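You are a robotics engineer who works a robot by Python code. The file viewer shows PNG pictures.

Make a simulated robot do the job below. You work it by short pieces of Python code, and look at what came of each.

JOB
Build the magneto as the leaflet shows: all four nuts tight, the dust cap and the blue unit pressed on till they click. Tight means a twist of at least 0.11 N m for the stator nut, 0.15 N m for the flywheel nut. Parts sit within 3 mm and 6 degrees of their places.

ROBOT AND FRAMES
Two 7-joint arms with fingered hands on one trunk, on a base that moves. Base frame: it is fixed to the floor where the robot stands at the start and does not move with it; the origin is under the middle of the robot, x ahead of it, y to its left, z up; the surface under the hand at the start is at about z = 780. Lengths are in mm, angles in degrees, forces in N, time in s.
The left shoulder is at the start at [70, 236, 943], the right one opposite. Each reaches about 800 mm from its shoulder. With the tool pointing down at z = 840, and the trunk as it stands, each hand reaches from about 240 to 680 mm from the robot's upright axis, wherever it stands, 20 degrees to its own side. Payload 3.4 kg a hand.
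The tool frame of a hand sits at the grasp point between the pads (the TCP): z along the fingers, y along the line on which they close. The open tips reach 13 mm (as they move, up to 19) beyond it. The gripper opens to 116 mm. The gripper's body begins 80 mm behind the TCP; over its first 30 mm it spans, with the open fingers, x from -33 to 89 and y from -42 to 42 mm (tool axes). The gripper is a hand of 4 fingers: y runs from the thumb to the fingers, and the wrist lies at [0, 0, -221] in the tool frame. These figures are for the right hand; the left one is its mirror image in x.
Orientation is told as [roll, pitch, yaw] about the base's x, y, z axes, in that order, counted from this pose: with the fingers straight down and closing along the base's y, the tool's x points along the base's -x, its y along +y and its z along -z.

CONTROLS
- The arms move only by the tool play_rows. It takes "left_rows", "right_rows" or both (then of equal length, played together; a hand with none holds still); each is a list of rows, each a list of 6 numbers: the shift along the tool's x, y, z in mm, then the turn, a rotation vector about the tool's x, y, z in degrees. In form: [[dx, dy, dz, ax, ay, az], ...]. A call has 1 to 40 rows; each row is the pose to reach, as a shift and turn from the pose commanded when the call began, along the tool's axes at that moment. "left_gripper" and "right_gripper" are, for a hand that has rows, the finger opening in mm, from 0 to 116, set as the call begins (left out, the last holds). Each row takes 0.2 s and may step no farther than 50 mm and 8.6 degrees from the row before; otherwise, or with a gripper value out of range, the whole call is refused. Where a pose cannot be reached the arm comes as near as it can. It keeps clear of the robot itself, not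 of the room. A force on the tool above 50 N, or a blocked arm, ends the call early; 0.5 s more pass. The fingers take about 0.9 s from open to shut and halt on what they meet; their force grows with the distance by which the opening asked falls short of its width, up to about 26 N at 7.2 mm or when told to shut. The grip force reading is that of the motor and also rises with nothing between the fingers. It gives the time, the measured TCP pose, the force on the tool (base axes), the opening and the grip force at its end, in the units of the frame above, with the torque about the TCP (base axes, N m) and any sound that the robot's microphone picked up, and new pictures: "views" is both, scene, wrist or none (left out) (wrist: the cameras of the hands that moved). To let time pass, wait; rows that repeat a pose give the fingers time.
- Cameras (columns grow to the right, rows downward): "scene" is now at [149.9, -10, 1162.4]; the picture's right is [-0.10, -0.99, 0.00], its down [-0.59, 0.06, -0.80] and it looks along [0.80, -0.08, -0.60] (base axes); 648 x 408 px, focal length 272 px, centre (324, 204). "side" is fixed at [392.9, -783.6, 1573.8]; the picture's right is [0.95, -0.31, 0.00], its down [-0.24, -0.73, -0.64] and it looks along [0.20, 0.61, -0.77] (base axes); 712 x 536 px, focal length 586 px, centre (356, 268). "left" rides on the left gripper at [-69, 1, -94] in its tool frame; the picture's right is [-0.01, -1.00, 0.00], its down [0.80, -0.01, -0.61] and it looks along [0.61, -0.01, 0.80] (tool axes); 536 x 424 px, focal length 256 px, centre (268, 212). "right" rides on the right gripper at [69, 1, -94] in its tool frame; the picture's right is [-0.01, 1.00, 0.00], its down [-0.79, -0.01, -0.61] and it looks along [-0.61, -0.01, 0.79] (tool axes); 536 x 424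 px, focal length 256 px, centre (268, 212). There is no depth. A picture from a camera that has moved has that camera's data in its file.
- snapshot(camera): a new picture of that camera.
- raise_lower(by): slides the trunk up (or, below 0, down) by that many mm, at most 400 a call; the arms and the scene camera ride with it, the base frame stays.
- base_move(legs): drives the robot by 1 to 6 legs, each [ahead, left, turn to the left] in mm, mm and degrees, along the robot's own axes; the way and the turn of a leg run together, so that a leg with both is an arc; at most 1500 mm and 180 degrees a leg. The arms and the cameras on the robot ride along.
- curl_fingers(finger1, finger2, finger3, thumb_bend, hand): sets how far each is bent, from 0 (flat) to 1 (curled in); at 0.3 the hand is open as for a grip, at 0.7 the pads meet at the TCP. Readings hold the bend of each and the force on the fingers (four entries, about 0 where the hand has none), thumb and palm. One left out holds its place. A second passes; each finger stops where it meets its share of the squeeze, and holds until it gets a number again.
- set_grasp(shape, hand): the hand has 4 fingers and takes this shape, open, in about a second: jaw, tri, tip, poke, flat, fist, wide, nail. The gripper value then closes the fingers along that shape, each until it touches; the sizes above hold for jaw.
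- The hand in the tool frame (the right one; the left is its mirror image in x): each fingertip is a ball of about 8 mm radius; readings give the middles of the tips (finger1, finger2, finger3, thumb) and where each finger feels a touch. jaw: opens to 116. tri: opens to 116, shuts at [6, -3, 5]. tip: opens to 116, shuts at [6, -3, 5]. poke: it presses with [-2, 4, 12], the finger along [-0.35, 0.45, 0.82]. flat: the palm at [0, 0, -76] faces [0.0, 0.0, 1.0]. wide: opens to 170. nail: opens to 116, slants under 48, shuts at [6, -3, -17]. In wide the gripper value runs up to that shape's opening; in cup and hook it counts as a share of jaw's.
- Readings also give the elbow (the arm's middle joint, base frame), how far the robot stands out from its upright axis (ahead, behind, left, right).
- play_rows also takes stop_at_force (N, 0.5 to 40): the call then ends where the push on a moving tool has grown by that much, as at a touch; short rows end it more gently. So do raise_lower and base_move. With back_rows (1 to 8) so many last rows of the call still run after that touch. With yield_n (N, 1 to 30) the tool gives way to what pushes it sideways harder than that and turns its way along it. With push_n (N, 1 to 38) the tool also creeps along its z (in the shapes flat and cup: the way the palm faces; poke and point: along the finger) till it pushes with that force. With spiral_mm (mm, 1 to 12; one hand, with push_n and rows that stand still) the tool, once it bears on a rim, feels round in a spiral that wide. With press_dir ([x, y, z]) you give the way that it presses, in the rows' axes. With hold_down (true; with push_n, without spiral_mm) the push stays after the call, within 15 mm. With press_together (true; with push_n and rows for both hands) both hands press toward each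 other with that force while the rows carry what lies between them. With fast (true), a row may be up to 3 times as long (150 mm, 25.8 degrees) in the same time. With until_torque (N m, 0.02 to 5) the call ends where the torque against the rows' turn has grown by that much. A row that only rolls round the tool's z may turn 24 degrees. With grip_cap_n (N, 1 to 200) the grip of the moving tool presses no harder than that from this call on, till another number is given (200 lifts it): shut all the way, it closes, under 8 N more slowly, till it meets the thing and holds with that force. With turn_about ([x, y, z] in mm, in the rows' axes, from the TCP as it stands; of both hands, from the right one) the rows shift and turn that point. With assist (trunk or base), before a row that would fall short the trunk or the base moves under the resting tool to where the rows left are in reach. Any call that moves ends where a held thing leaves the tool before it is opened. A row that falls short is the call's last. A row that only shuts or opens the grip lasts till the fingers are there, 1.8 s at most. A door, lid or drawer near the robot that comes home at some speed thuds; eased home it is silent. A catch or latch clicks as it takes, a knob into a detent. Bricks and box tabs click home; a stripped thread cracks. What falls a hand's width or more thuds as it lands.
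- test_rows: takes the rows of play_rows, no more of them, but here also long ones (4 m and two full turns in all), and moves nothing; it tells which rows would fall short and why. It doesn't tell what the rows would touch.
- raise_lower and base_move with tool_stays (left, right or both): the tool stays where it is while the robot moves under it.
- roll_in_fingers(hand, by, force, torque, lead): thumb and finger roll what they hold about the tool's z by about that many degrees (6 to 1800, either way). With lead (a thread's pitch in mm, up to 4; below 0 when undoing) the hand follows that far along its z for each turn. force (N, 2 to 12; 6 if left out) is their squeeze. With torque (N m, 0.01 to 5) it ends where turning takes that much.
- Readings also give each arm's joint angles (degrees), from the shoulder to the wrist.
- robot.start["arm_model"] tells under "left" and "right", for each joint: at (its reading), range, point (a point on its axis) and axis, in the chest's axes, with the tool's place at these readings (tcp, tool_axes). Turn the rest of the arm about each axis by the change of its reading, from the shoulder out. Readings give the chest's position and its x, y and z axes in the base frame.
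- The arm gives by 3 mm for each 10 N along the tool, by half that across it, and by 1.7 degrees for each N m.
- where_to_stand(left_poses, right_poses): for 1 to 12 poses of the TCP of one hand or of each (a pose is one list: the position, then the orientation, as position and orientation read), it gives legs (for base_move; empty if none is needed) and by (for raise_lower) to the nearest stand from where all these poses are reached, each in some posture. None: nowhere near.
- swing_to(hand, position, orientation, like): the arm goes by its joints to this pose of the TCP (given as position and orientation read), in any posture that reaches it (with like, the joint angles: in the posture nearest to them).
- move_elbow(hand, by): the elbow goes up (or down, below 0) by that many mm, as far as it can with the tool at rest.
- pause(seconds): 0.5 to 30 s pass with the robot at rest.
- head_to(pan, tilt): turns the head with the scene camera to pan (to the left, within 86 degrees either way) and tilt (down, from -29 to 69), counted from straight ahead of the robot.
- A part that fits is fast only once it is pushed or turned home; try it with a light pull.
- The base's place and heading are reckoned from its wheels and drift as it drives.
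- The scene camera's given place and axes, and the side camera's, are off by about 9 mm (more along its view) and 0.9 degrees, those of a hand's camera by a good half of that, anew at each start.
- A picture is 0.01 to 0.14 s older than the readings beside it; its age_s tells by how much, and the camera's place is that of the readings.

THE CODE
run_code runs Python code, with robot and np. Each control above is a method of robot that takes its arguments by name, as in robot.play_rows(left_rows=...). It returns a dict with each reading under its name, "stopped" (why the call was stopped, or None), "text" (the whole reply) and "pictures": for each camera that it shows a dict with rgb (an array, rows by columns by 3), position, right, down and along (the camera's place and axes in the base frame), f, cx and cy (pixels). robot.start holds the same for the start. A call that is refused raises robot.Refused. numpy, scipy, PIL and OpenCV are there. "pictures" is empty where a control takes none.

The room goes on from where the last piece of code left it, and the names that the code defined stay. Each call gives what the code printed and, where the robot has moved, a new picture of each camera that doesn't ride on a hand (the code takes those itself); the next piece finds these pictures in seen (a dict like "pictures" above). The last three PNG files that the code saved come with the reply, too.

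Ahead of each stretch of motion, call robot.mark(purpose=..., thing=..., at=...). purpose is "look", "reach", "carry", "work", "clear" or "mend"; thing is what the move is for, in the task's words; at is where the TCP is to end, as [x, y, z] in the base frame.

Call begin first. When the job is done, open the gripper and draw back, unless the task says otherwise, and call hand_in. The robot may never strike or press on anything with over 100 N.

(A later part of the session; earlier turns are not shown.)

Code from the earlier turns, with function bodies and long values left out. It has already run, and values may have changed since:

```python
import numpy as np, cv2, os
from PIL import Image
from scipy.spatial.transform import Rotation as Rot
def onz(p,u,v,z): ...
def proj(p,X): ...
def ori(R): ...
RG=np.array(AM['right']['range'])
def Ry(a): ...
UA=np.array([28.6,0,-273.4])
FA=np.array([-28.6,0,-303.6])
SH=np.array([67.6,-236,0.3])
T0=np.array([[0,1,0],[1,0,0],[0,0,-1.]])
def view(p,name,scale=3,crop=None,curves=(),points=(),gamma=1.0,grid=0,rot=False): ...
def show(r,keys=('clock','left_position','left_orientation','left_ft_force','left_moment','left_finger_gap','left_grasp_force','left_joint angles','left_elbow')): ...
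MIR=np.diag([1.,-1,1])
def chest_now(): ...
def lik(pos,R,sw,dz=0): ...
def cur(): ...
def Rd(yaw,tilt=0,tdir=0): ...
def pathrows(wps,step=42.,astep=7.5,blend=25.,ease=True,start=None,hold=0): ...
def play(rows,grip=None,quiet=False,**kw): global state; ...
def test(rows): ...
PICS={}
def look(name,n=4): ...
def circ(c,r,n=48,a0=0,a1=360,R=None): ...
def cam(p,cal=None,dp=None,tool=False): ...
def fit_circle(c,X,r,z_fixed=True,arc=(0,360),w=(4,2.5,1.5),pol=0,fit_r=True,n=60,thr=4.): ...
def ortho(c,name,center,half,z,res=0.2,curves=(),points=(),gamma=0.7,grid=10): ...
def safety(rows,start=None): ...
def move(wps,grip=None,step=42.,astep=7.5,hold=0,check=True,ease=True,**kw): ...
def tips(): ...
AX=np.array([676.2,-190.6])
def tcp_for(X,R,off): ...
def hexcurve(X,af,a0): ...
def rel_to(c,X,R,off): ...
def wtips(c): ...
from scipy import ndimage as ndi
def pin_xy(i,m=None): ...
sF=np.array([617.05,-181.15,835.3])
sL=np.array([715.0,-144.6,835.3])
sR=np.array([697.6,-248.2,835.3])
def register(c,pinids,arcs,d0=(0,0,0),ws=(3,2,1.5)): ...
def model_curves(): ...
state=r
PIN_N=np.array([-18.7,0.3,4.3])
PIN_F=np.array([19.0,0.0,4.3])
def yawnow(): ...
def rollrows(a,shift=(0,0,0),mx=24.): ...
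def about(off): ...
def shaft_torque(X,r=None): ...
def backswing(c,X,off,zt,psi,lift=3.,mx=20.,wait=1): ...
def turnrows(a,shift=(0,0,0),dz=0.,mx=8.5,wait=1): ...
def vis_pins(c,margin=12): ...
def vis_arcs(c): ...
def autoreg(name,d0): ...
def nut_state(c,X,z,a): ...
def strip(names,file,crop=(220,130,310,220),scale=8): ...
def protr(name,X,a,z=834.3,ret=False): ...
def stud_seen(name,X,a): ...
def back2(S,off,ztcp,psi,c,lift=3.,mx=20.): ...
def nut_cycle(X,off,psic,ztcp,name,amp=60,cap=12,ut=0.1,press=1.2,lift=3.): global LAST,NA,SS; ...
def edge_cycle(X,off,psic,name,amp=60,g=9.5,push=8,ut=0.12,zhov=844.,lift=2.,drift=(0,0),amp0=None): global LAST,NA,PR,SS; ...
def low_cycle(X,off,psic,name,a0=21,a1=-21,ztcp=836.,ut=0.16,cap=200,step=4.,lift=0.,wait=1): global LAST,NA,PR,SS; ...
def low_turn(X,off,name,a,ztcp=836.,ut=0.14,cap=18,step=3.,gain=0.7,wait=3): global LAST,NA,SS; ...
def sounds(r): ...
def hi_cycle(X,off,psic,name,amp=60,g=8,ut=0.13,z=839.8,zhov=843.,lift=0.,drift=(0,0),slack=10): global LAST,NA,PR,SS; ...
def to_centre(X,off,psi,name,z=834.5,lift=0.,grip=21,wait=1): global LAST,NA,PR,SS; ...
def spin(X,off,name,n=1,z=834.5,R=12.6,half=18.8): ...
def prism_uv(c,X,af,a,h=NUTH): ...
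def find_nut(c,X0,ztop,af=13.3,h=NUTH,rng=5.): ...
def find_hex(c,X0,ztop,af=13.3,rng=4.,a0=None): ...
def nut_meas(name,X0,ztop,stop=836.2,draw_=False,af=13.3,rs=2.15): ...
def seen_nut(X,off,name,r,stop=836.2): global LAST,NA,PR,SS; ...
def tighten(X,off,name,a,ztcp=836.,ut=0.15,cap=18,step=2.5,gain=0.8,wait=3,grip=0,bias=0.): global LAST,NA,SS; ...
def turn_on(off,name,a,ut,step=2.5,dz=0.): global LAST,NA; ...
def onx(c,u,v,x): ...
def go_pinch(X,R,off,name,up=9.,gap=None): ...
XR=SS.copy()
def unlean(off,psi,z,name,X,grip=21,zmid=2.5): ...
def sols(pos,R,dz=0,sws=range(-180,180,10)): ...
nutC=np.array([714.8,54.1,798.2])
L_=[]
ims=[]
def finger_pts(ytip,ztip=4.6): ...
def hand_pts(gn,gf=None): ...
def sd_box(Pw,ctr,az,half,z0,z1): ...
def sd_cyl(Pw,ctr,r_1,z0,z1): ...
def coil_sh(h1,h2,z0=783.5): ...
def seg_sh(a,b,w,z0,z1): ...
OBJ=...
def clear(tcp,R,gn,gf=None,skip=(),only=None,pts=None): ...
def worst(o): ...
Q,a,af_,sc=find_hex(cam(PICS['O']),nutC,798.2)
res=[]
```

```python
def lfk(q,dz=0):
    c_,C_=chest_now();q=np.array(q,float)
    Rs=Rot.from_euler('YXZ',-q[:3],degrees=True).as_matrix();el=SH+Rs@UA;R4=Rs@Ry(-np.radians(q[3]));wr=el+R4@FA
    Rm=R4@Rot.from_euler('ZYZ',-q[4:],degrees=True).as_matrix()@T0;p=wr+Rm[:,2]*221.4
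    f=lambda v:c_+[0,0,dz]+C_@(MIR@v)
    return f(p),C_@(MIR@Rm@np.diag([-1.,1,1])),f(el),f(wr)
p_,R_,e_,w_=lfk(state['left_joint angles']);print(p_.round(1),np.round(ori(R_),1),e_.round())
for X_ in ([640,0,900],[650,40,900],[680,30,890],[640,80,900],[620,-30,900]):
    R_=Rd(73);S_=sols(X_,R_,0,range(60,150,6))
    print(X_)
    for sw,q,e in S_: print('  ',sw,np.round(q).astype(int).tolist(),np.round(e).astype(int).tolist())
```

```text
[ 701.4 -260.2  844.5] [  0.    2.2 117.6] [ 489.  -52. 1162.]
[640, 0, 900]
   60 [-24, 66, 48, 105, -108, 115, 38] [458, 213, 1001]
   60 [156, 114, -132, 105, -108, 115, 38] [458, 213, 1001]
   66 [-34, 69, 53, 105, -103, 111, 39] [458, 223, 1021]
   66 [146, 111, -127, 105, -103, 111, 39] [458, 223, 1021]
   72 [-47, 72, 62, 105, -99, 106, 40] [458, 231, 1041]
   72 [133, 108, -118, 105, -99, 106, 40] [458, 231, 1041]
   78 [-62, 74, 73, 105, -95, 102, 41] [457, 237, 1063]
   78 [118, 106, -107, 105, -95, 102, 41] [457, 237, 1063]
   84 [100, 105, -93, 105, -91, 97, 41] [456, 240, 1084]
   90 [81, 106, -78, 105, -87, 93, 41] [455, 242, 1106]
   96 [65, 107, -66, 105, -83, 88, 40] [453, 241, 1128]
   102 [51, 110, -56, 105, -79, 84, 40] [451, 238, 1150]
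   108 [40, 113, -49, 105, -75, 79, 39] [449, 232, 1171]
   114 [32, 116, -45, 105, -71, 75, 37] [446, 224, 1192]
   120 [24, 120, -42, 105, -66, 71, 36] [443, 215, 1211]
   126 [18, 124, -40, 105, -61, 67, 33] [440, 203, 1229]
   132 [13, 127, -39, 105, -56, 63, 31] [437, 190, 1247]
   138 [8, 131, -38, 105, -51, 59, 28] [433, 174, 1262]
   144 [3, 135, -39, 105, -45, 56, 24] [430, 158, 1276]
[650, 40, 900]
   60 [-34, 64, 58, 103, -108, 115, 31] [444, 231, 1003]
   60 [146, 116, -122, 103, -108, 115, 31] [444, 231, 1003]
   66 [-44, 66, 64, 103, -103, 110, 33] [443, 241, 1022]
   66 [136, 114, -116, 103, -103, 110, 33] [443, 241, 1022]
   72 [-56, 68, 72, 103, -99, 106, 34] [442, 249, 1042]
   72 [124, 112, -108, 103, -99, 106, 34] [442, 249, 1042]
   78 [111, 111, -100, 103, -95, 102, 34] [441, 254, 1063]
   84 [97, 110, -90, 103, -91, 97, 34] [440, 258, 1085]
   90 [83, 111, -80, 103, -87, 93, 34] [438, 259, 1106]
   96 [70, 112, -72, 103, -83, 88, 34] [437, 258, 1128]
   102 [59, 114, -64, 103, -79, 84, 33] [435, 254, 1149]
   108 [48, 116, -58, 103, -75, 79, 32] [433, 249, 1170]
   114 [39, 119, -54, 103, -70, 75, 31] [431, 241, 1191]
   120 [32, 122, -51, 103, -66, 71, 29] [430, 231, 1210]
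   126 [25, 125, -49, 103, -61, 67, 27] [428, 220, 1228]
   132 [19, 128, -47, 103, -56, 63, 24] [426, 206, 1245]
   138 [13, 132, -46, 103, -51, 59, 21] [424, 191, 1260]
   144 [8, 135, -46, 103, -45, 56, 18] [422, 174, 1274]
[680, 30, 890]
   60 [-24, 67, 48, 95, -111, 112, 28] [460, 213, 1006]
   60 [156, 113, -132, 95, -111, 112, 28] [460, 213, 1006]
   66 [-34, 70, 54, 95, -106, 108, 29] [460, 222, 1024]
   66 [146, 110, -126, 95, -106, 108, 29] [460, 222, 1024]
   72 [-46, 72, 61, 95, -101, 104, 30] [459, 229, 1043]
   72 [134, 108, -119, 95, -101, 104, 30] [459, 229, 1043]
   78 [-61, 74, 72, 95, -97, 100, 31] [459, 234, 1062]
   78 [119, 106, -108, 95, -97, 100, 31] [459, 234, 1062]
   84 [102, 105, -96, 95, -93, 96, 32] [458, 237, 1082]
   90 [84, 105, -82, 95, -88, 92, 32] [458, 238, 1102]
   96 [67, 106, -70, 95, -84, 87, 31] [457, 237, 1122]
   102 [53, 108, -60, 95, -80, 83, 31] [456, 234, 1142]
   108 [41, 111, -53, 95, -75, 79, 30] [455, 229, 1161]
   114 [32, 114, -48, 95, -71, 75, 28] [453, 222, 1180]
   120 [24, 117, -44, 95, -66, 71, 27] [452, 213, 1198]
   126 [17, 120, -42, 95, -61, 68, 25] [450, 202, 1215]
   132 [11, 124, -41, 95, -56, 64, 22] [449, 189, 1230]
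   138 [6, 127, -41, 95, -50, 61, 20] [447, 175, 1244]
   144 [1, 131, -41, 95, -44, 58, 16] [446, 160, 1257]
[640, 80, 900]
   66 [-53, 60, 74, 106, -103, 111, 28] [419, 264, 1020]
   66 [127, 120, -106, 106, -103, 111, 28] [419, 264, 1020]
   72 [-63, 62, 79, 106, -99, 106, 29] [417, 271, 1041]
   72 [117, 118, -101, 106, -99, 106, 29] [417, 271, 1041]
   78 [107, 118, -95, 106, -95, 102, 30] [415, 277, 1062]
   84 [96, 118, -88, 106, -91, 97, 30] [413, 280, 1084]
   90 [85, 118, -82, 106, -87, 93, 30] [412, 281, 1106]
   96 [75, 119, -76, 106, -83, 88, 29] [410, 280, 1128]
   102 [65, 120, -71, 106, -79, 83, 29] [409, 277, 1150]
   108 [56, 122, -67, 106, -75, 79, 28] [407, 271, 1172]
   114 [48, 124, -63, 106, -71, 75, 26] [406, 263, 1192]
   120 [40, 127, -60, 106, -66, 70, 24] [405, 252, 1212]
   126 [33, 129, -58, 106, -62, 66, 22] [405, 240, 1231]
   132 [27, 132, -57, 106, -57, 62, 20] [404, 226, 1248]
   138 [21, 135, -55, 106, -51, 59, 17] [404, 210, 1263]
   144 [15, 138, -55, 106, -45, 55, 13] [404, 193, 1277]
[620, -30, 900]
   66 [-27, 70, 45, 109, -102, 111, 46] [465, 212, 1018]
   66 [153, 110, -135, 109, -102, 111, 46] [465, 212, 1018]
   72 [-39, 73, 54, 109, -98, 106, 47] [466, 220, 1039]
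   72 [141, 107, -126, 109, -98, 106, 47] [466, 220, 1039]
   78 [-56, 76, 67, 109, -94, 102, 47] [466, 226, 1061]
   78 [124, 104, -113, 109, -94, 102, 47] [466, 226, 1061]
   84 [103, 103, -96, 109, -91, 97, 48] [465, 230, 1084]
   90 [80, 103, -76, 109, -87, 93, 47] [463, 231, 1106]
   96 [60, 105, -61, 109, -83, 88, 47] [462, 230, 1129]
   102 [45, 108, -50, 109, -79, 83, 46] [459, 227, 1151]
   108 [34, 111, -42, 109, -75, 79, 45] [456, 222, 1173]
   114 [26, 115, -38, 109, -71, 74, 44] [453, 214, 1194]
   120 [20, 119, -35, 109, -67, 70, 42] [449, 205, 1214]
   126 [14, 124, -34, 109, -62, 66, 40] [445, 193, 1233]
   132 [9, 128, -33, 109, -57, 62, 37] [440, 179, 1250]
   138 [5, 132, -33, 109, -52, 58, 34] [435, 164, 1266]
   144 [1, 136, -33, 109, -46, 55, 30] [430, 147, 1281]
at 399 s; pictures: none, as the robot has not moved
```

```python
def rows_clear(rows,gn,gf=None,skip=(),start=0,pts=None):
    p0,Ra=cur();w_=(99,)
    for i,row in enumerate(rows):
        if i<start: continue
        p=p0+Ra@np.array(row[:3]);R=Ra@Rot.from_rotvec(np.radians(row[3:])).as_matrix();w_=min(w_,worst(clear(p,R,gn,gf,skip,pts=pts))+(i,))
    return w_
nutC=np.array([714.5,53.2,798.2]);RC=Rd(73)
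gC=tcp_for([nutC[0],nutC[1],795],RC,PIN_F);print(gC)
p0,Ra=cur()
wps=[(p0+[-2,1,26],Rd(116,3,296),16),(np.array([660,-262,888.]),Rd(108,3,288),34),(np.array([615,-215,897.]),Rd(100),42),(np.array([618,-80,897.]),Rd(85),44),(gC+[-14,-20,60],Rd(74),42),(gC+[0,0,45],RC,22)]
rows=pathrows(wps);print(len(rows),safety(rows),test(rows),rows_clear(rows,22,start=2))
```

```text
[720.06  71.37 799.3 ]
14 (43, 23) every row is in reach (14.2, 'shaft', 3, 3)
at 399 s; pictures: scene, side
```

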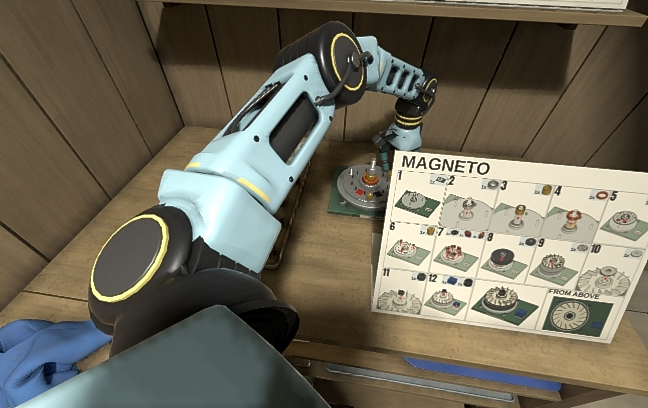

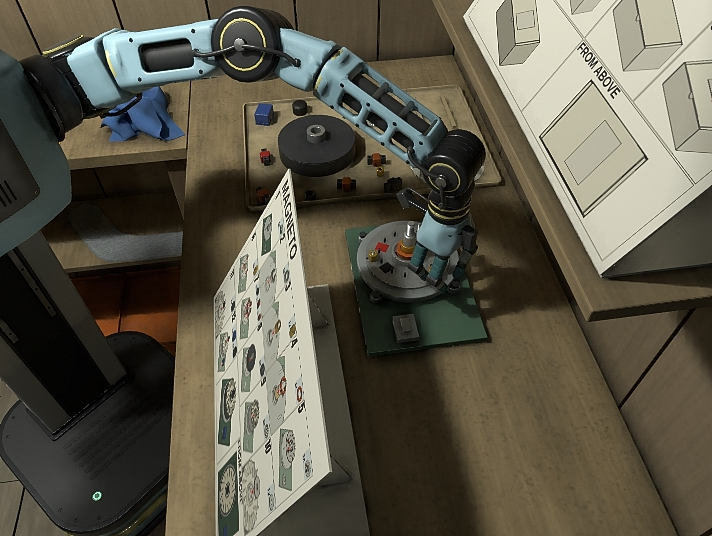

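```python
def endcheck(rows):
    w=robot.test_rows(left_rows=rows);ft=np.array(w['left fingertips at the last pose, as now bent (base frame)']);p0,Ra=cur();row=rows[-1]
    p=p0+Ra@np.array(row[:3]);R=Ra@Rot.from_rotvec(np.radians(row[3:])).as_matrix();ex=np.array([p+R@t for t in tips()]);return (ft-ex).mean(0).round(1)
print(endcheck(rows),endcheck([[0.]*6]))
if np.abs(endcheck(rows)).max()<4:
    robot.mark(purpose='reach',thing='third brass stator nut',at=[float(v) for v in gC])
    r=play(rows+[rows[-1]])
    look('Z0');LAST='Z0';c=cam(PICS[LAST]);Q,a,af_,sc=find_hex(c,nutC,798.2);print(Q,a,af_,sc)
    view(c,'z0.png',scale=2,curves=[hexcurve(Q,af_,a)],gamma=0.7)
```

```text
[-0.5  1.6  1.7] [-0.7  1.6  0.5]
stopped: None | clock 403.4 | position [718.3, 72.9, 846.9] | orientation [0.0, -0.4, 73.0] | ft_force [-0.7, -0.1, 0.4] | moment [0.01, 0.03, -0.02] | finger_gap 22.0 | grasp_force 0.0 | joint angles [18.5, 112.7, -48.5, 83.2, -63.5, 66.4, 16.1] | elbow [462.7, 203.2, 1181.4]
    left joints allow a turn about the tool's z of : [190.0, -200.0]
[712.9  53.3 798.2] 43.0 13.950000000000001 2.341376152696539
at 403 s; pictures: scene, side, z0.png
```

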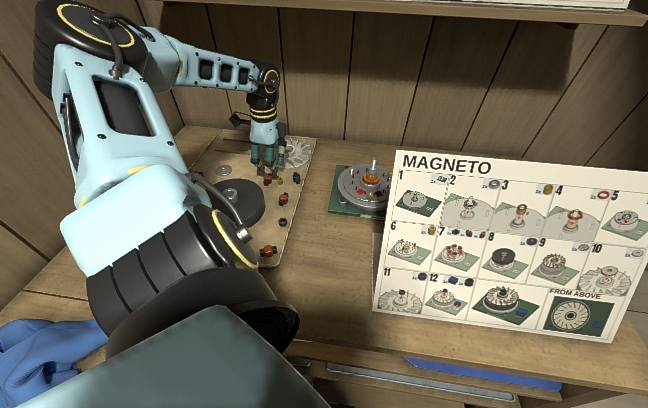

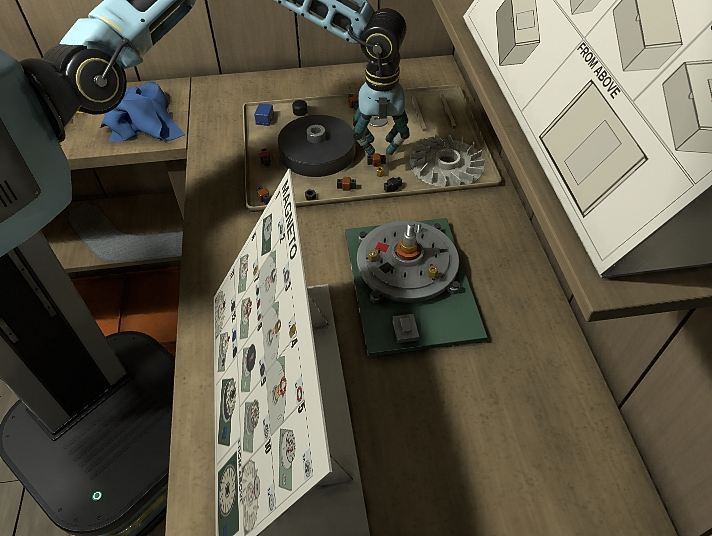

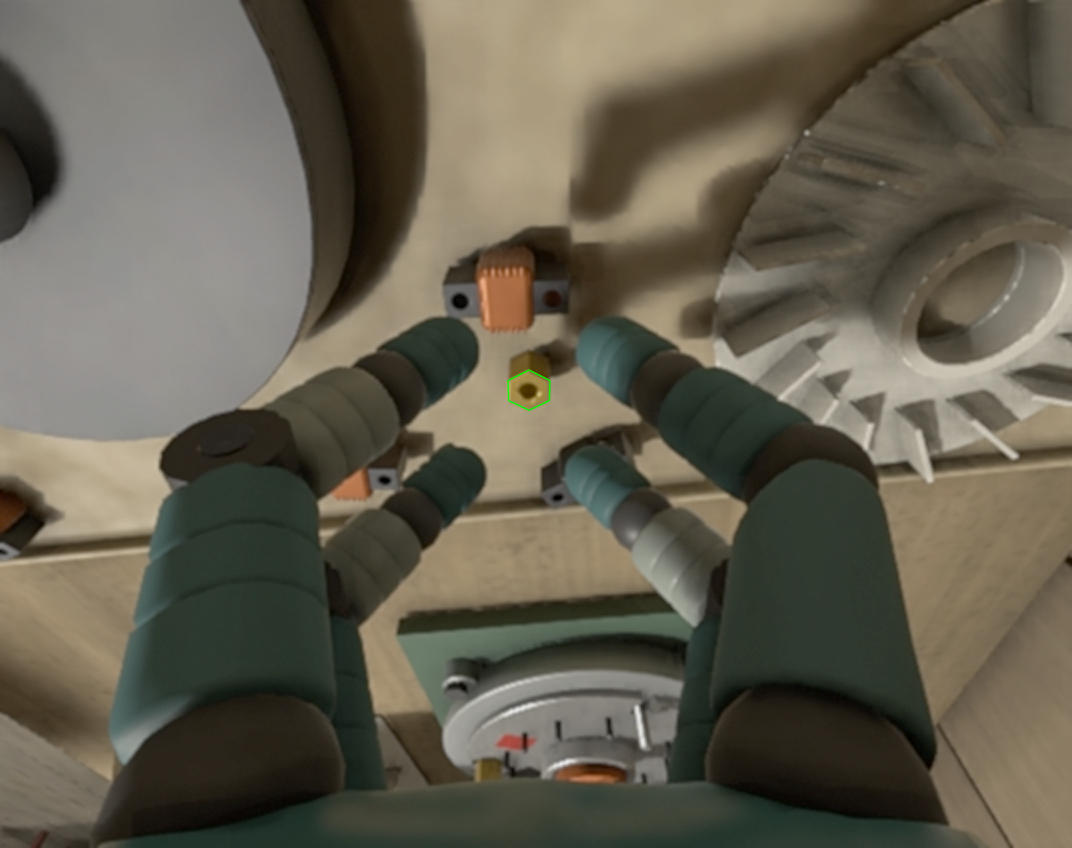

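```python
r=robot.move_elbow(hand='left',by=-95);state=r;show(r)
r=robot.curl_fingers(hand='left',finger1=0.05,thumb_bend=0.05);state=r;show(r)
print(tips(),state['left_bend'],state['left_shape'])
look('Z1');LAST='Z1';c=cam(PICS[LAST]);Q,a,af_,sc=find_hex(c,nutC,798.2);print(Q,a,af_,sc)
view(c,'z1.png',scale=2,curves=[hexcurve(Q,af_,a)],gamma=0.7)
```

```text
stopped: None | clock 405.3 | position [718.3, 72.8, 846.9] | orientation [0.0, -0.4, 73.0] | ft_force [-0.2, -0.5, 0.6] | moment [0.01, 0.0, 0.03] | finger_gap 22.0 | grasp_force 0.2 | joint angles [90.7, 103.9, -94.0, 83.3, -90.2, 86.7, 20.9] | elbow [459.0, 234.7, 1084.6]
stopped: None | clock 406.7 | position [718.3, 72.9, 846.8] | orientation [0.0, -0.4, 73.0] | ft_force [1.1, 0.5, 0.9] | moment [0.0, -0.02, -0.01] | finger_gap 104.9 | grasp_force 0.1 | joint angles [90.7, 103.9, -93.9, 83.2, -90.2, 86.6, 20.9] | elbow [459.0, 234.7, 1084.6]
    left_mean force : [0.11, -0.4, 0.32]
    right_mean force : [0.16, 0.04, 0.13]
[[-19.2  47.    7.4]
 [ 19.7  18.5   3.5]
 [ 19.7 -17.4   4. ]
 [-18.5 -72.2  -0.9]] [0.43, 0.63, 0.63, 0.33] fingers
[712.8  53.4 798.2] 43.0 13.950000000000001 2.333192301855576
at 407 s; pictures: scene, side, z1.png
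```

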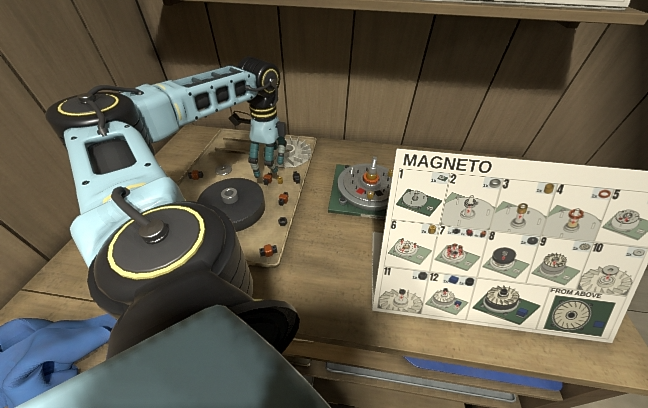

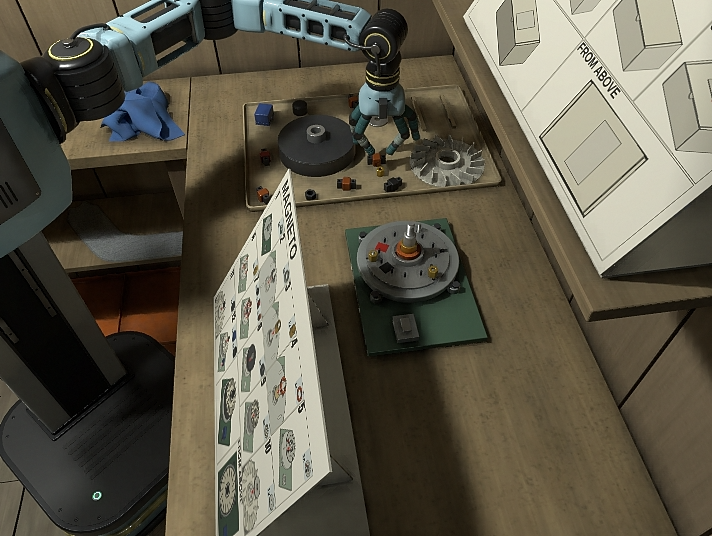

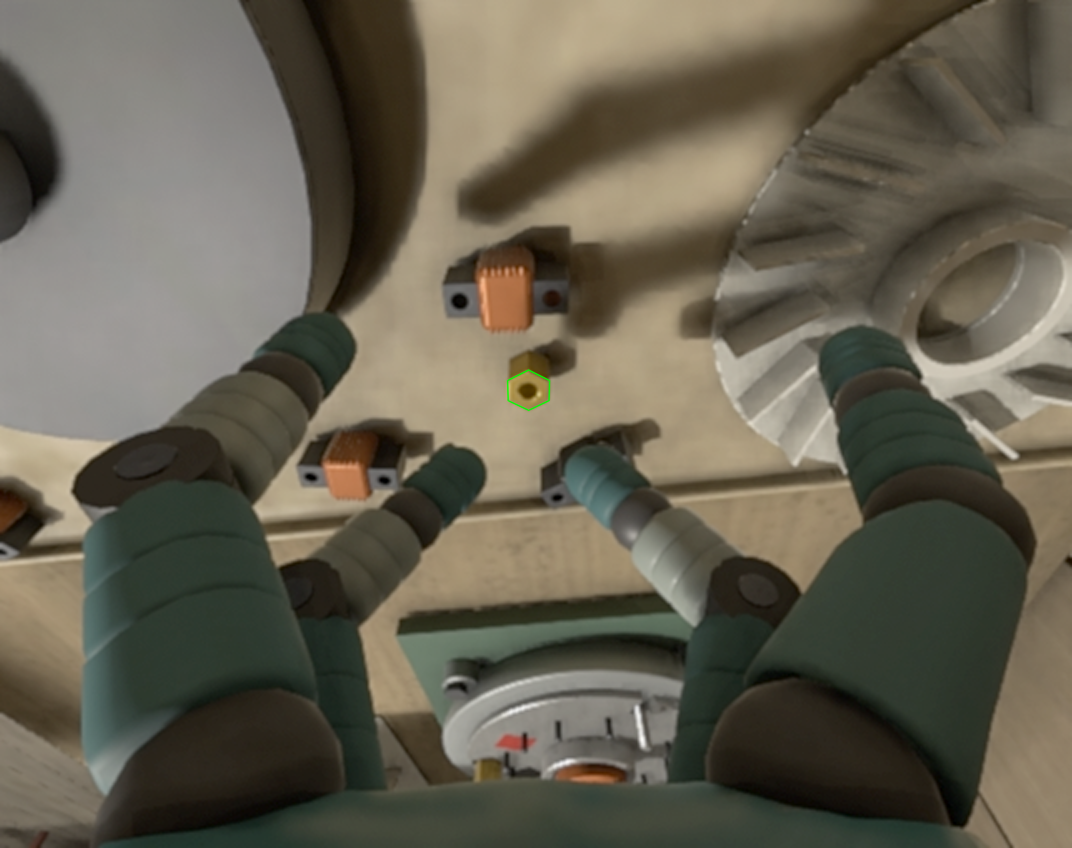

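```python
r=robot.curl_fingers(hand='left',finger1=0.0,thumb_bend=0.0);state=r
print(r['clock'],tips(),state['left_bend'],state['left_shape'],state['left_finger forces'])
print([l for l in r['text'].split('\n') if not l.startswith('right')][-12:])
look('Z2');LAST='Z2';c=cam(PICS[LAST]);view(c,'z2.png',scale=2,gamma=0.7)
```

```text
408.2 [[-19.   77.4  -2.8]
 [ 19.7  18.5   3.5]
 [ 19.7 -17.4   4. ]
 [-18.5 -92.1 -11.1]] [0.18, 0.63, 0.63, 0.0] fingers [0.0, 0.0, 0.0, 0.1, 0.1, 0.0]
['left_shape: fingers', 'left_bend: [0.18, 0.63, 0.63, 0.0]', 'left_finger forces: [0.0, 0.0, 0.0, 0.1, 0.1, 0.0]', 'left_fingertips: [[-19.0, 77.4, -2.8], [19.7, 18.5, 3.5], [19.7, -17.4, 4.0], [-18.5, -92.1, -11.1]]', 'left_joint angles: [90.7, 103.9, -93.9, 83.2, -90.2, 86.6, 20.9]', 'left_elbow: [459.0, 234.7, 1084.6]', 'trunk travel left (down, up): [-599.0, 341.0]', 'robot x, y, heading: [8.4, -3.8, -58.6]', 'stands out: [462.0, 263.0, 734.0, 461.0]', 'chest position: [11.2, -4.8, 1089.1]', 'chest axes: [[0.5215, -0.8533, -0.0016], [0.8533, 0.5215, -0.0012], [0.0019, -0.0008, 1.0]]', 'head pan, tilt: [58.1, 45.1]']
at 408 s; pictures: scene, side, z2.png
```

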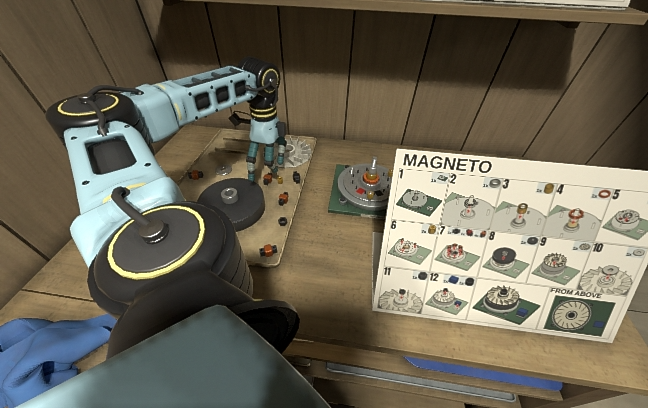

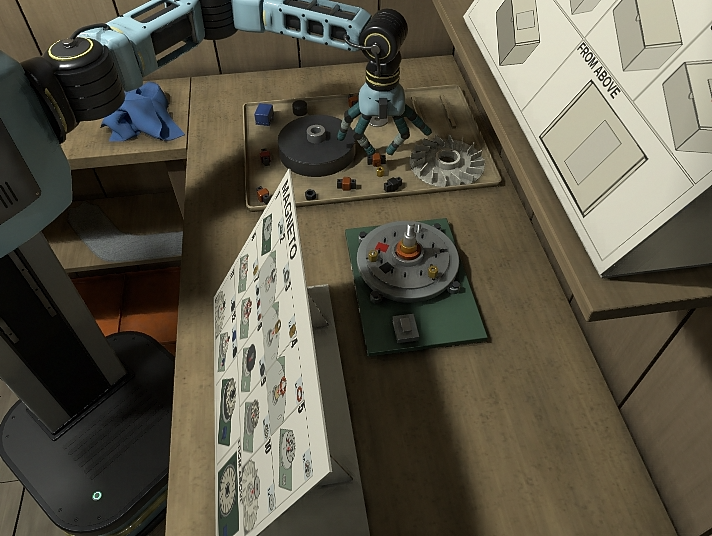

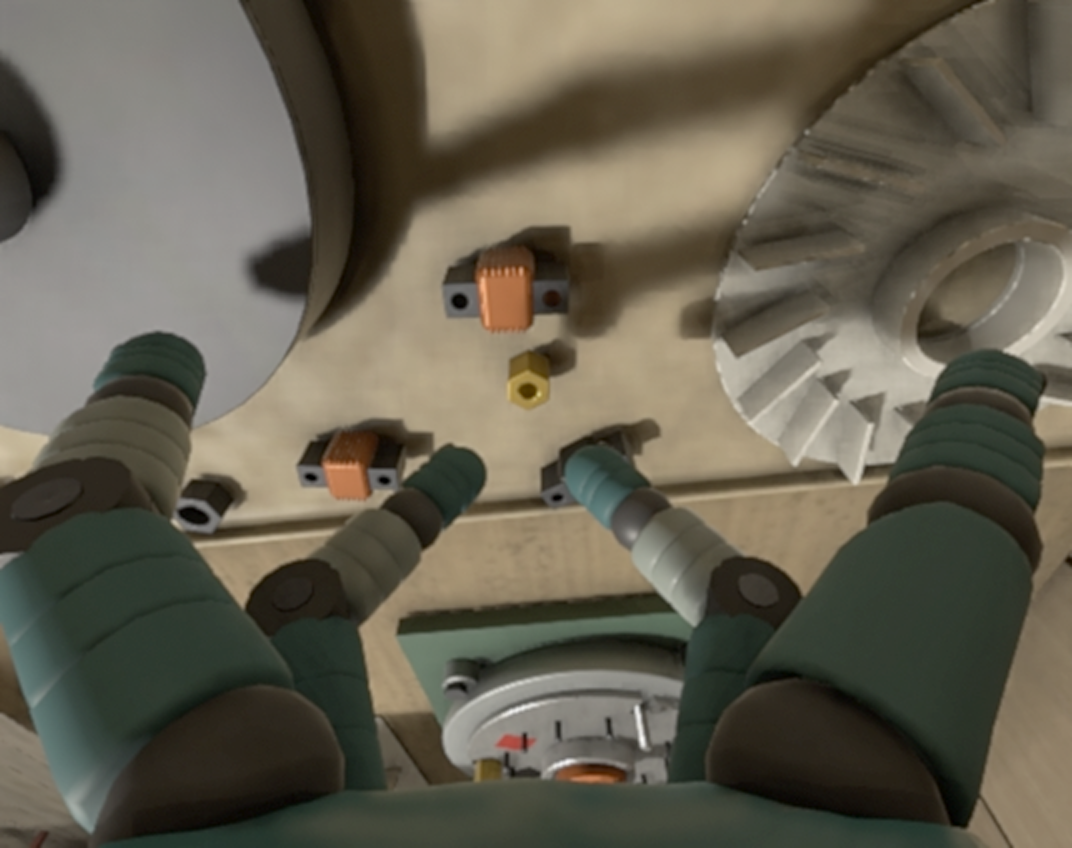

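```python
c=cam(PICS['Z2'])
def dark_spot(c,X,rad=7):
    u,v=proj(c,X);g=ndi.gaussian_filter(c['rgb'].astype(float).mean(2),1.2);u0,v0=int(u),int(v)
    w=g[v0-rad:v0+rad+1,u0-rad:u0+rad+1];big=ndi.gaussian_filter(c['rgb'].astype(float).mean(2),3.0)[v0-rad:v0+rad+1,u0-rad:u0+rad+1]
    j,i=np.unravel_index(np.argmin((w+3)/(big+3)),w.shape);return np.array([u0-rad+i+.5,v0-rad+j+.5])
def hole(c,X,z,r_1=2.3):
    q=dark_spot(c,np.r_[X[:2],z]);X1=onz(c,q[0],q[1],z);o=fit_circle(c,X1,r_1,w=(2,1.5),pol=1,n=24,thr=3);return o[0],o[1]
for nm,X_ in (('o2a',(730.2,84)),('o2b',(703.5,90.5)),('o3a',(649.5,33)),('o3b',(622,41)),('bk',(711,5))):
    obs_=[]
    for k in ('Z2','B','O','O2','H','Z0'):
        cc=cam(PICS[k]);u,v=proj(cc,np.r_[X_,801.])
        if 12<u<524 and 12<v<412:
            try: h_,rr=hole(cc,np.array(X_),801.);obs_.append((k,h_[:2].round(1).tolist(),round(rr,1)))
            except Exception as e: pass
    print(nm,obs_)
o=fit_circle(c,[614,162,820.],79,arc=(-100,-10),w=(6,3,2),fit_r=False);print(o[0],o[1],len(o[2]),o[3])
o2=fit_circle(c,[614,162,783.5],79,arc=(-40,10),w=(6,3,2),fit_r=False);print(o2[0],len(o2[2]),o2[3])
view(c,'z2.png',scale=3,crop=(60,0,536,300),curves=[circ(o[0],79,90),circ(o2[0],79,90),circ([857,40,786.],78,90),circ([857,40,806.],78,90)],gamma=0.7,grid=20)
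```

```text
o2a [('Z2', [729.2, 83.8], np.float64(2.7)), ('B', [730.5, 84.5], np.float64(2.3)), ('O', [730.9, 82.9], np.float64(2.6)), ('O2', [730.5, 83.0], np.float64(2.7)), ('Z0', [729.4, 81.6], np.float64(3.0))]
o2b [('Z2', [703.2, 90.9], np.float64(2.5)), ('B', [704.4, 91.4], np.float64(2.2)), ('O', [697.4, 88.8], 2.3), ('O2', [698.5, 91.5], 2.3), ('Z0', [703.2, 90.8], np.float64(2.5))]
o3a [('Z2', [649.7, 32.7], np.float64(2.2)), ('B', [654.5, 42.3], 2.3), ('O', [651.7, 31.9], np.float64(2.4)), ('O2', [651.0, 31.9], np.float64(2.4)), ('H', [650.9, 33.8], np.float64(2.1)), ('Z0', [649.7, 32.7], np.float64(2.2))]
o3b [('Z2', [624.4, 42.3], np.float64(2.2)), ('B', [631.4, 49.4], np.float64(2.7)), ('O', [626.7, 41.4], np.float64(2.3)), ('O2', [625.8, 41.4], np.float64(2.4)), ('H', [625.8, 43.2], np.float64(2.1)), ('Z0', [623.3, 34.2], np.float64(2.9))]
bk [('Z2', [709.4, 4.7], np.float64(2.1)), ('B', [716.1, 9.5], np.float64(2.5)), ('H', [711.1, 5.4], np.float64(2.3)), ('Z0', [709.5, 4.5], np.float64(2.1))]
[612.05 161.67 820.  ] 79 46 0.3701159234012425
[611.76 161.43 783.5 ] 19 0.13718020754033977
at 408 s; pictures: z2.png
```

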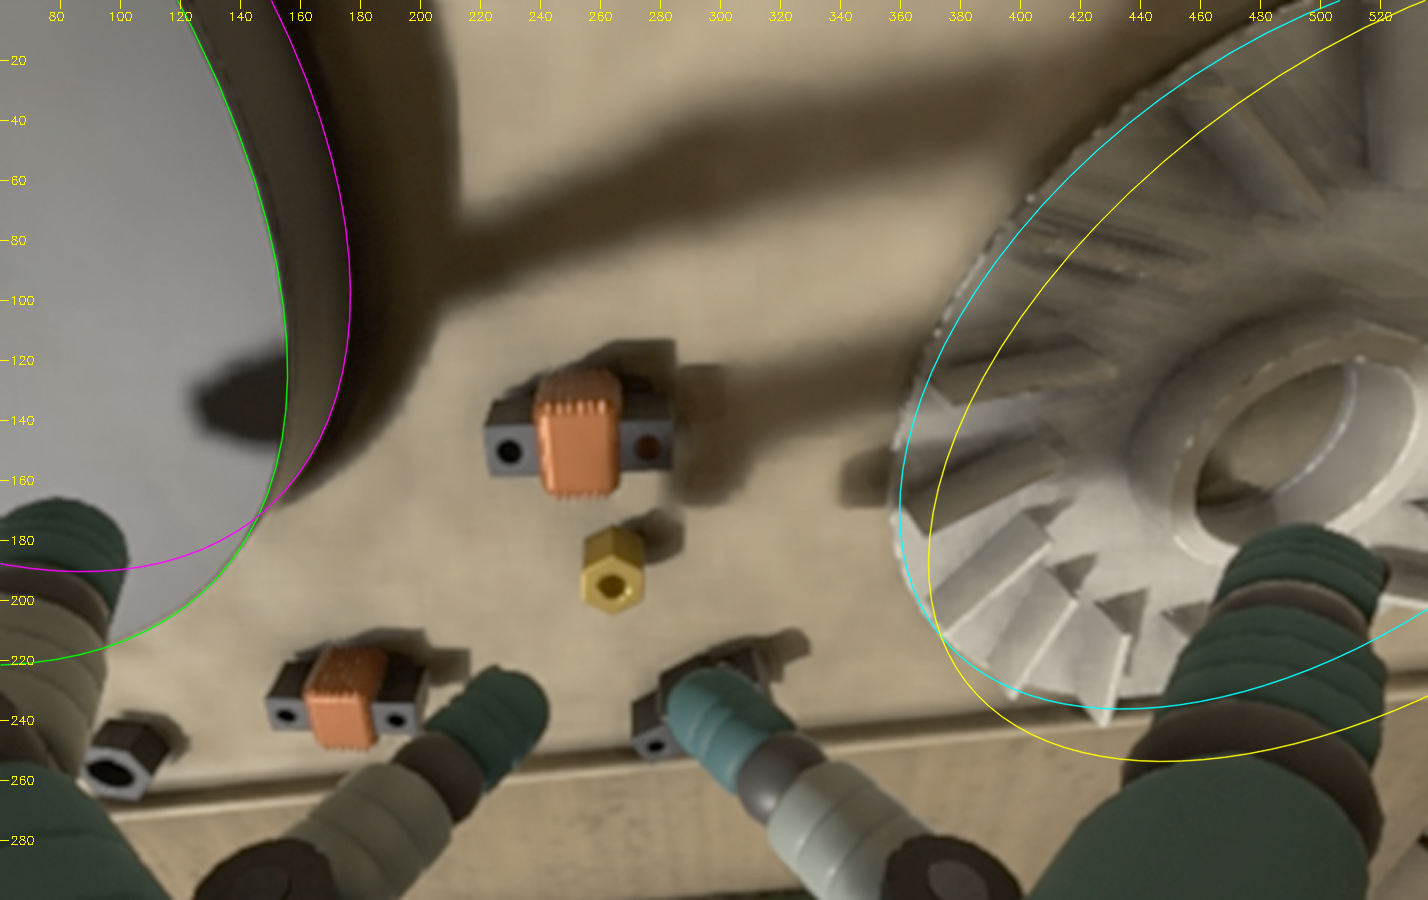

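```python
ZY=np.array([[0,3.5],[8,4],[19.5,4.8],[30,6.3],[47,7.4],[66,4.5],[77,-2.8],[92,-11]])
def hand4(ys):
    out=[];tag=[]
    for i,(x_,sg) in enumerate(((-19,1),(19,1),(19,-1),(-19,-1))):
        zt=np.interp(ys[i],*ZY.T);f_=finger_pts(ys[i],zt);u=f_[0,:2]-f_[3,:2];u/=np.linalg.norm(u);nl=f_[0,:2]+u*7.4+np.array([u[1],-u[0]])*6.2
        out+=[(x_,sg*y_,z_,r_1) for y_,z_,r_1 in f_]+[(x_+e_,sg*nl[0],nl[1],0.3) for e_ in(-4.2,0,4.2)];tag+=[i]*(len(f_)+3)
    for x_ in (-22,0,22):
        for y_ in (-31,-15,0,15,31): out.append((x_,y_,-88,12.));tag.append(4)
    for y_ in (-8,8): out+=[(-72,y_,-100,14.),(-52,y_,-112,10.)];tag+=[4,4]
    return np.array(out,float),np.array(tag)
OBJ['o2']=coil_sh((729.2,83.8),(703.2,90.9));OBJ['o3']=coil_sh((649.7,32.7),(624.4,42.3));OBJ['black']=coil_sh((735.7,12.3),(709.4,4.7))
OBJ['fly']=[('cyl',(612,161.6),79,783,820),('cyl',(612,161.6),18,783,840)];OBJ['fan']=[('cyl',(855,41),79,783,806)]
OBJ['floor']=[('cyl',(700,100),400,700,783.5)]
nutC=np.array([712.8,53.4,798.2])
def fclear(g,R_,i,y_,skip=('floor',)):
    ys=[18.5]*4;ys[i]=y_;Hh,tag=hand4(ys);m_=tag==i;return worst(clear(g,R_,0,pts=(Hh[m_],tag[m_]),skip=skip))
for off,nm,sg,idle,act in ((PIN_F,'F',0,(0,3),(1,2)),(PIN_N,'N',180,(1,2),(0,3))):
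    for psi in (66,73,80):
        for lean in (0,8,14,20):
            R_=Rd(psi,lean,psi+sg);g=tcp_for([nutC[0],nutC[1],795],R_,off)
            b=[max((fclear(g,R_,i,y_,skip=() if lean else ('floor',)),y_) for y_ in (10,18.5,26,30,34,38,42,47,55,66,77,92)) for i in idle]
            print(nm,psi,lean,b,[fclear(g,R_,i,19) for i in act])
```

```text
F 66 0 [((0.0, 'fly', 0), 42), ((9.6, 'o2', 3), 26)] [(13.4, 'o2', 1), (14.2, 'black', 2)]
F 66 8 [((2.1, 'fly', 0), 42), ((5.1, 'floor', 3), 26)] [(13.3, 'o2', 1), (12.2, 'black', 2)]
F 66 14 [((3.5, 'o2', 0), 42), ((8.8, 'floor', 3), 26)] [(13.3, 'o2', 1), (10.6, 'black', 2)]
F 66 20 [((3.8, 'o2', 0), 42), ((12.1, 'floor', 3), 30)] [(13.2, 'o2', 1), (9.1, 'black', 2)]
F 73 0 [((-0.3, 'o2', 0), 34), ((10.4, 'fan', 3), 34)] [(15.7, 'o2', 1), (17.6, 'black', 2)]
F 73 8 [((2.4, 'fly', 0), 38), ((5.1, 'floor', 3), 26)] [(15.6, 'o2', 1), (15.4, 'black', 2)]
F 73 14 [((3.7, 'o2', 0), 38), ((8.4, 'floor', 3), 30)] [(15.6, 'o2', 1), (13.7, 'black', 2)]
F 73 20 [((4.3, 'o2', 0), 38), ((12.0, 'floor', 3), 34)] [(15.5, 'o2', 1), (12.0, 'black', 2)]
F 80 0 [((0.2, 'o2', 0), 30), ((12.6, 'o2', 3), 38)] [(17.9, 'o2', 1), (18.8, 'o2', 2)]
F 80 8 [((3.6, 'fly', 0), 34), ((4.6, 'o2', 3), 30)] [(17.9, 'o2', 1), (18.7, 'o2', 2)]
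F 80 14 [((4.1, 'o2', 0), 34), ((8.3, 'floor', 3), 34)] [(17.8, 'o2', 1), (17.1, 'black', 2)]
F 80 20 [((6.3, 'fly', 0), 38), ((11.9, 'floor', 3), 42)] [(17.8, 'o2', 1), (15.3, 'black', 2)]
N 66 0 [((11.9, 'black', 1), 10), ((7.5, 'fan', 2), 92)] [(13.1, 'o2', 0), (14.4, 'black', 3)]
N 66 8 [((9.2, 'o3', 1), 92), ((7.7, 'fan', 2), 92)] [(13.0, 'o2', 0), (16.4, 'black', 3)]
N 66 14 [((12.9, 'o3', 1), 92), ((10.7, 'rim', 2), 77)] [(12.2, 'o2', 0), (17.6, 'black', 3)]
N 66 20 [((13.7, 'black', 1), 10), ((13.0, 'fan', 2), 77)] [(10.4, 'o2', 0), (17.5, 'black', 3)]
N 73 0 [((11.1, 'o3', 1), 18.5), ((6.0, 'rim', 2), 66)] [(15.3, 'o2', 0), (17.8, 'black', 3)]
N 73 8 [((6.5, 'floor', 1), 10), ((7.7, 'rim', 2), 66)] [(15.4, 'o2', 0), (19.9, 'black', 3)]
N 73 14 [((9.6, 'o3', 1), 92), ((9.5, 'rim', 2), 66)] [(15.2, 'o2', 0), (19.5, 'fan', 3)]
N 73 20 [((13.2, 'floor', 1), 18.5), ((11.2, 'fan', 2), 66)] [(13.1, 'fly', 0), (18.0, 'fan', 3)]
N 80 0 [((10.6, 'o3', 1), 26), ((10.0, 'black', 2), 55)] [(17.6, 'o2', 0), (18.5, 'o2', 3)]
N 80 8 [((6.1, 'o3', 1), 92), ((6.3, 'floor', 2), 55)] [(17.6, 'o2', 0), (18.5, 'o2', 3)]
N 80 14 [((9.6, 'floor', 1), 18.5), ((9.9, 'floor', 2), 55)] [(17.6, 'o2', 0), (18.0, 'o2', 3)]
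N 80 20 [((12.4, 'floor', 1), 26), ((10.6, 'black', 2), 55)] [(15.2, 'fly', 0), (17.2, 'o2', 3)]
at 408 s; pictures: none, as the robot has not moved
```

```python
RC=Rd(77,19,77)
c=cam(PICS[LAST]);g=rel_to(c,[nutC[0],nutC[1],795+20],RC,PIN_F)
r=move([(g,RC,10)],grip=58,hold=2)
print(tips(),state['left_bend'])
r=robot.curl_fingers(hand='left',finger2=0.63,finger3=0.63);state=r
print(tips(),state['left_bend'])
look('Z3');LAST='Z3';c=cam(PICS[LAST]);Q,a,af_,sc=find_hex(c,nutC,798.2);print(Q,a,af_,sc,wtips(c).round(1))
for nm,X_ in (('o2a',(729.2,83.8)),('o2b',(703.2,90.9))): print(hole(c,np.array(X_),801.))
view(c,'z3.png',scale=2,curves=[hexcurve(Q,af_,a),circ([612,161.6,820],79,90)],gamma=0.7)
```

```text
stopped: None | clock 410.0 | position [717.8, 69.4, 827.3] | orientation [0.0, -18.9, 76.8] | ft_force [-0.3, -0.7, -0.8] | moment [0.02, 0.01, 0.0] | finger_gap 57.0 | grasp_force 0.0 | joint angles [85.0, 96.6, -94.8, 86.9, -104.3, 91.4, 36.7] | elbow [482.5, 207.3, 1085.8]
    left_mean force : [-0.01, -0.12, 0.06]
    right_mean force : [0.06, 0.01, 0.01]
    left joints allow a turn about the tool's z of : [200.0, -130.0]
[[-19.   36.9   5.3]
 [ 19.8  36.3   5.6]
 [ 19.1 -35.5   5. ]
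 [-18.5 -36.9   5.2]] [0.5, 0.5, 0.51, 0.5]
[[-19.   36.9   5.3]
 [ 18.9  19.7   4.7]
 [ 19.2 -18.8   4.9]
 [-18.5 -36.9   5.2]] [0.5, 0.63, 0.62, 0.5]
[712.5  52.3 798.2] 42.0 13.450000000000001 2.4036301895903116 [[684.9  97.  827.8]
 [693.4  58.  816.1]
 [730.9  49.  815.8]
 [756.6  79.7 827.7]]
(array([728.86,  85.43, 801.  ]), np.float64(2.1289081528620932))
(array([701.34,  94.68, 801.  ]), np.float64(1.9222085520131948))
at 411 s; pictures: scene, side, z3.png
```

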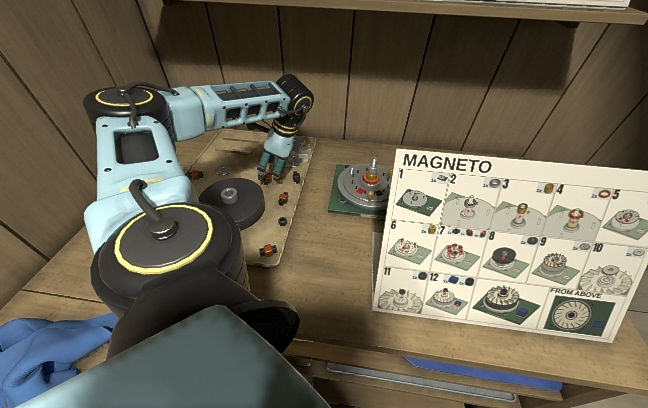

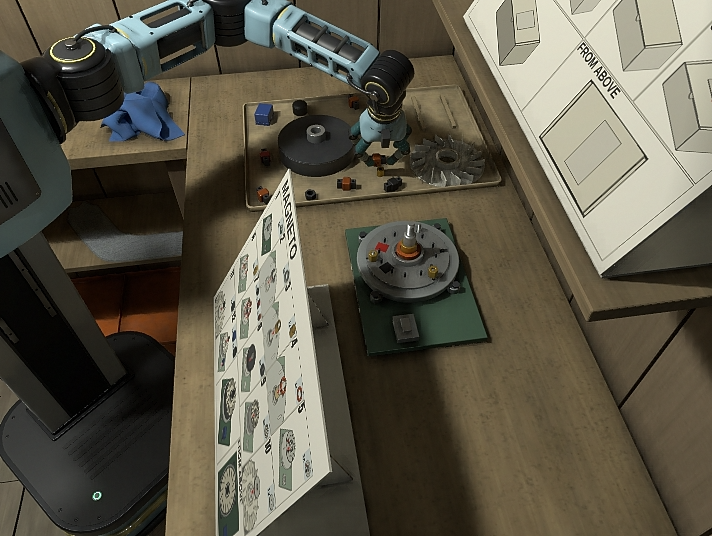

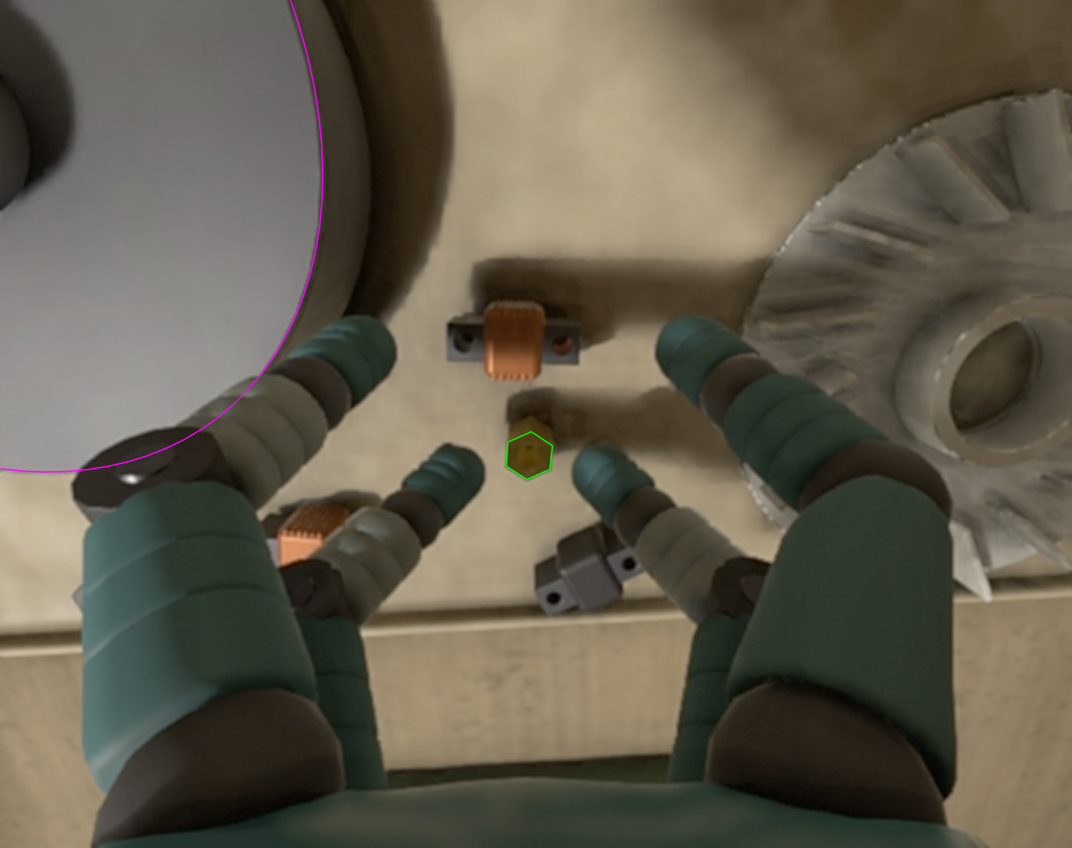

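```python
PIN_F=np.array([19.1,0.3,4.4])
RC=Rd(75.5,19,75.5)
r=go_pinch([712.5,52.6,795.1],RC,PIN_F,'Z4');LAST='Z4';c=cam(PICS[LAST])
Q,a,af_,sc=find_hex(c,nutC,798.2);pw=c['tcp']+c['R']@PIN_F;print(Q,a,af_,sc,pw,state['left_finger forces'])
view(c,'z4.png',scale=3,crop=(130,120,430,340),curves=[hexcurve(Q,af_,a)],gamma=0.6)
```

```text
stopped: None | clock 412.8 | position [717.4, 68.4, 804.8] | orientation [0.2, -19.1, 75.8] | ft_force [-0.5, 0.3, 0.3] | moment [-0.02, 0.02, -0.02] | finger_gap 58.6 | grasp_force 0.1 | joint angles [82.9, 95.6, -96.5, 85.9, -103.8, 87.6, 36.6] | elbow [480.9, 205.3, 1086.4]
    left joints allow a turn about the tool's z of : [200.0, -130.0]
[713.2  52.9 798.2] 44.0 13.700000000000001 2.137154000261899 [713.23  53.08 794.79] [0.0, 0.0, 0.0, 0.0, 0.0, 0.0]
at 413 s; pictures: scene, side, z4.png
```

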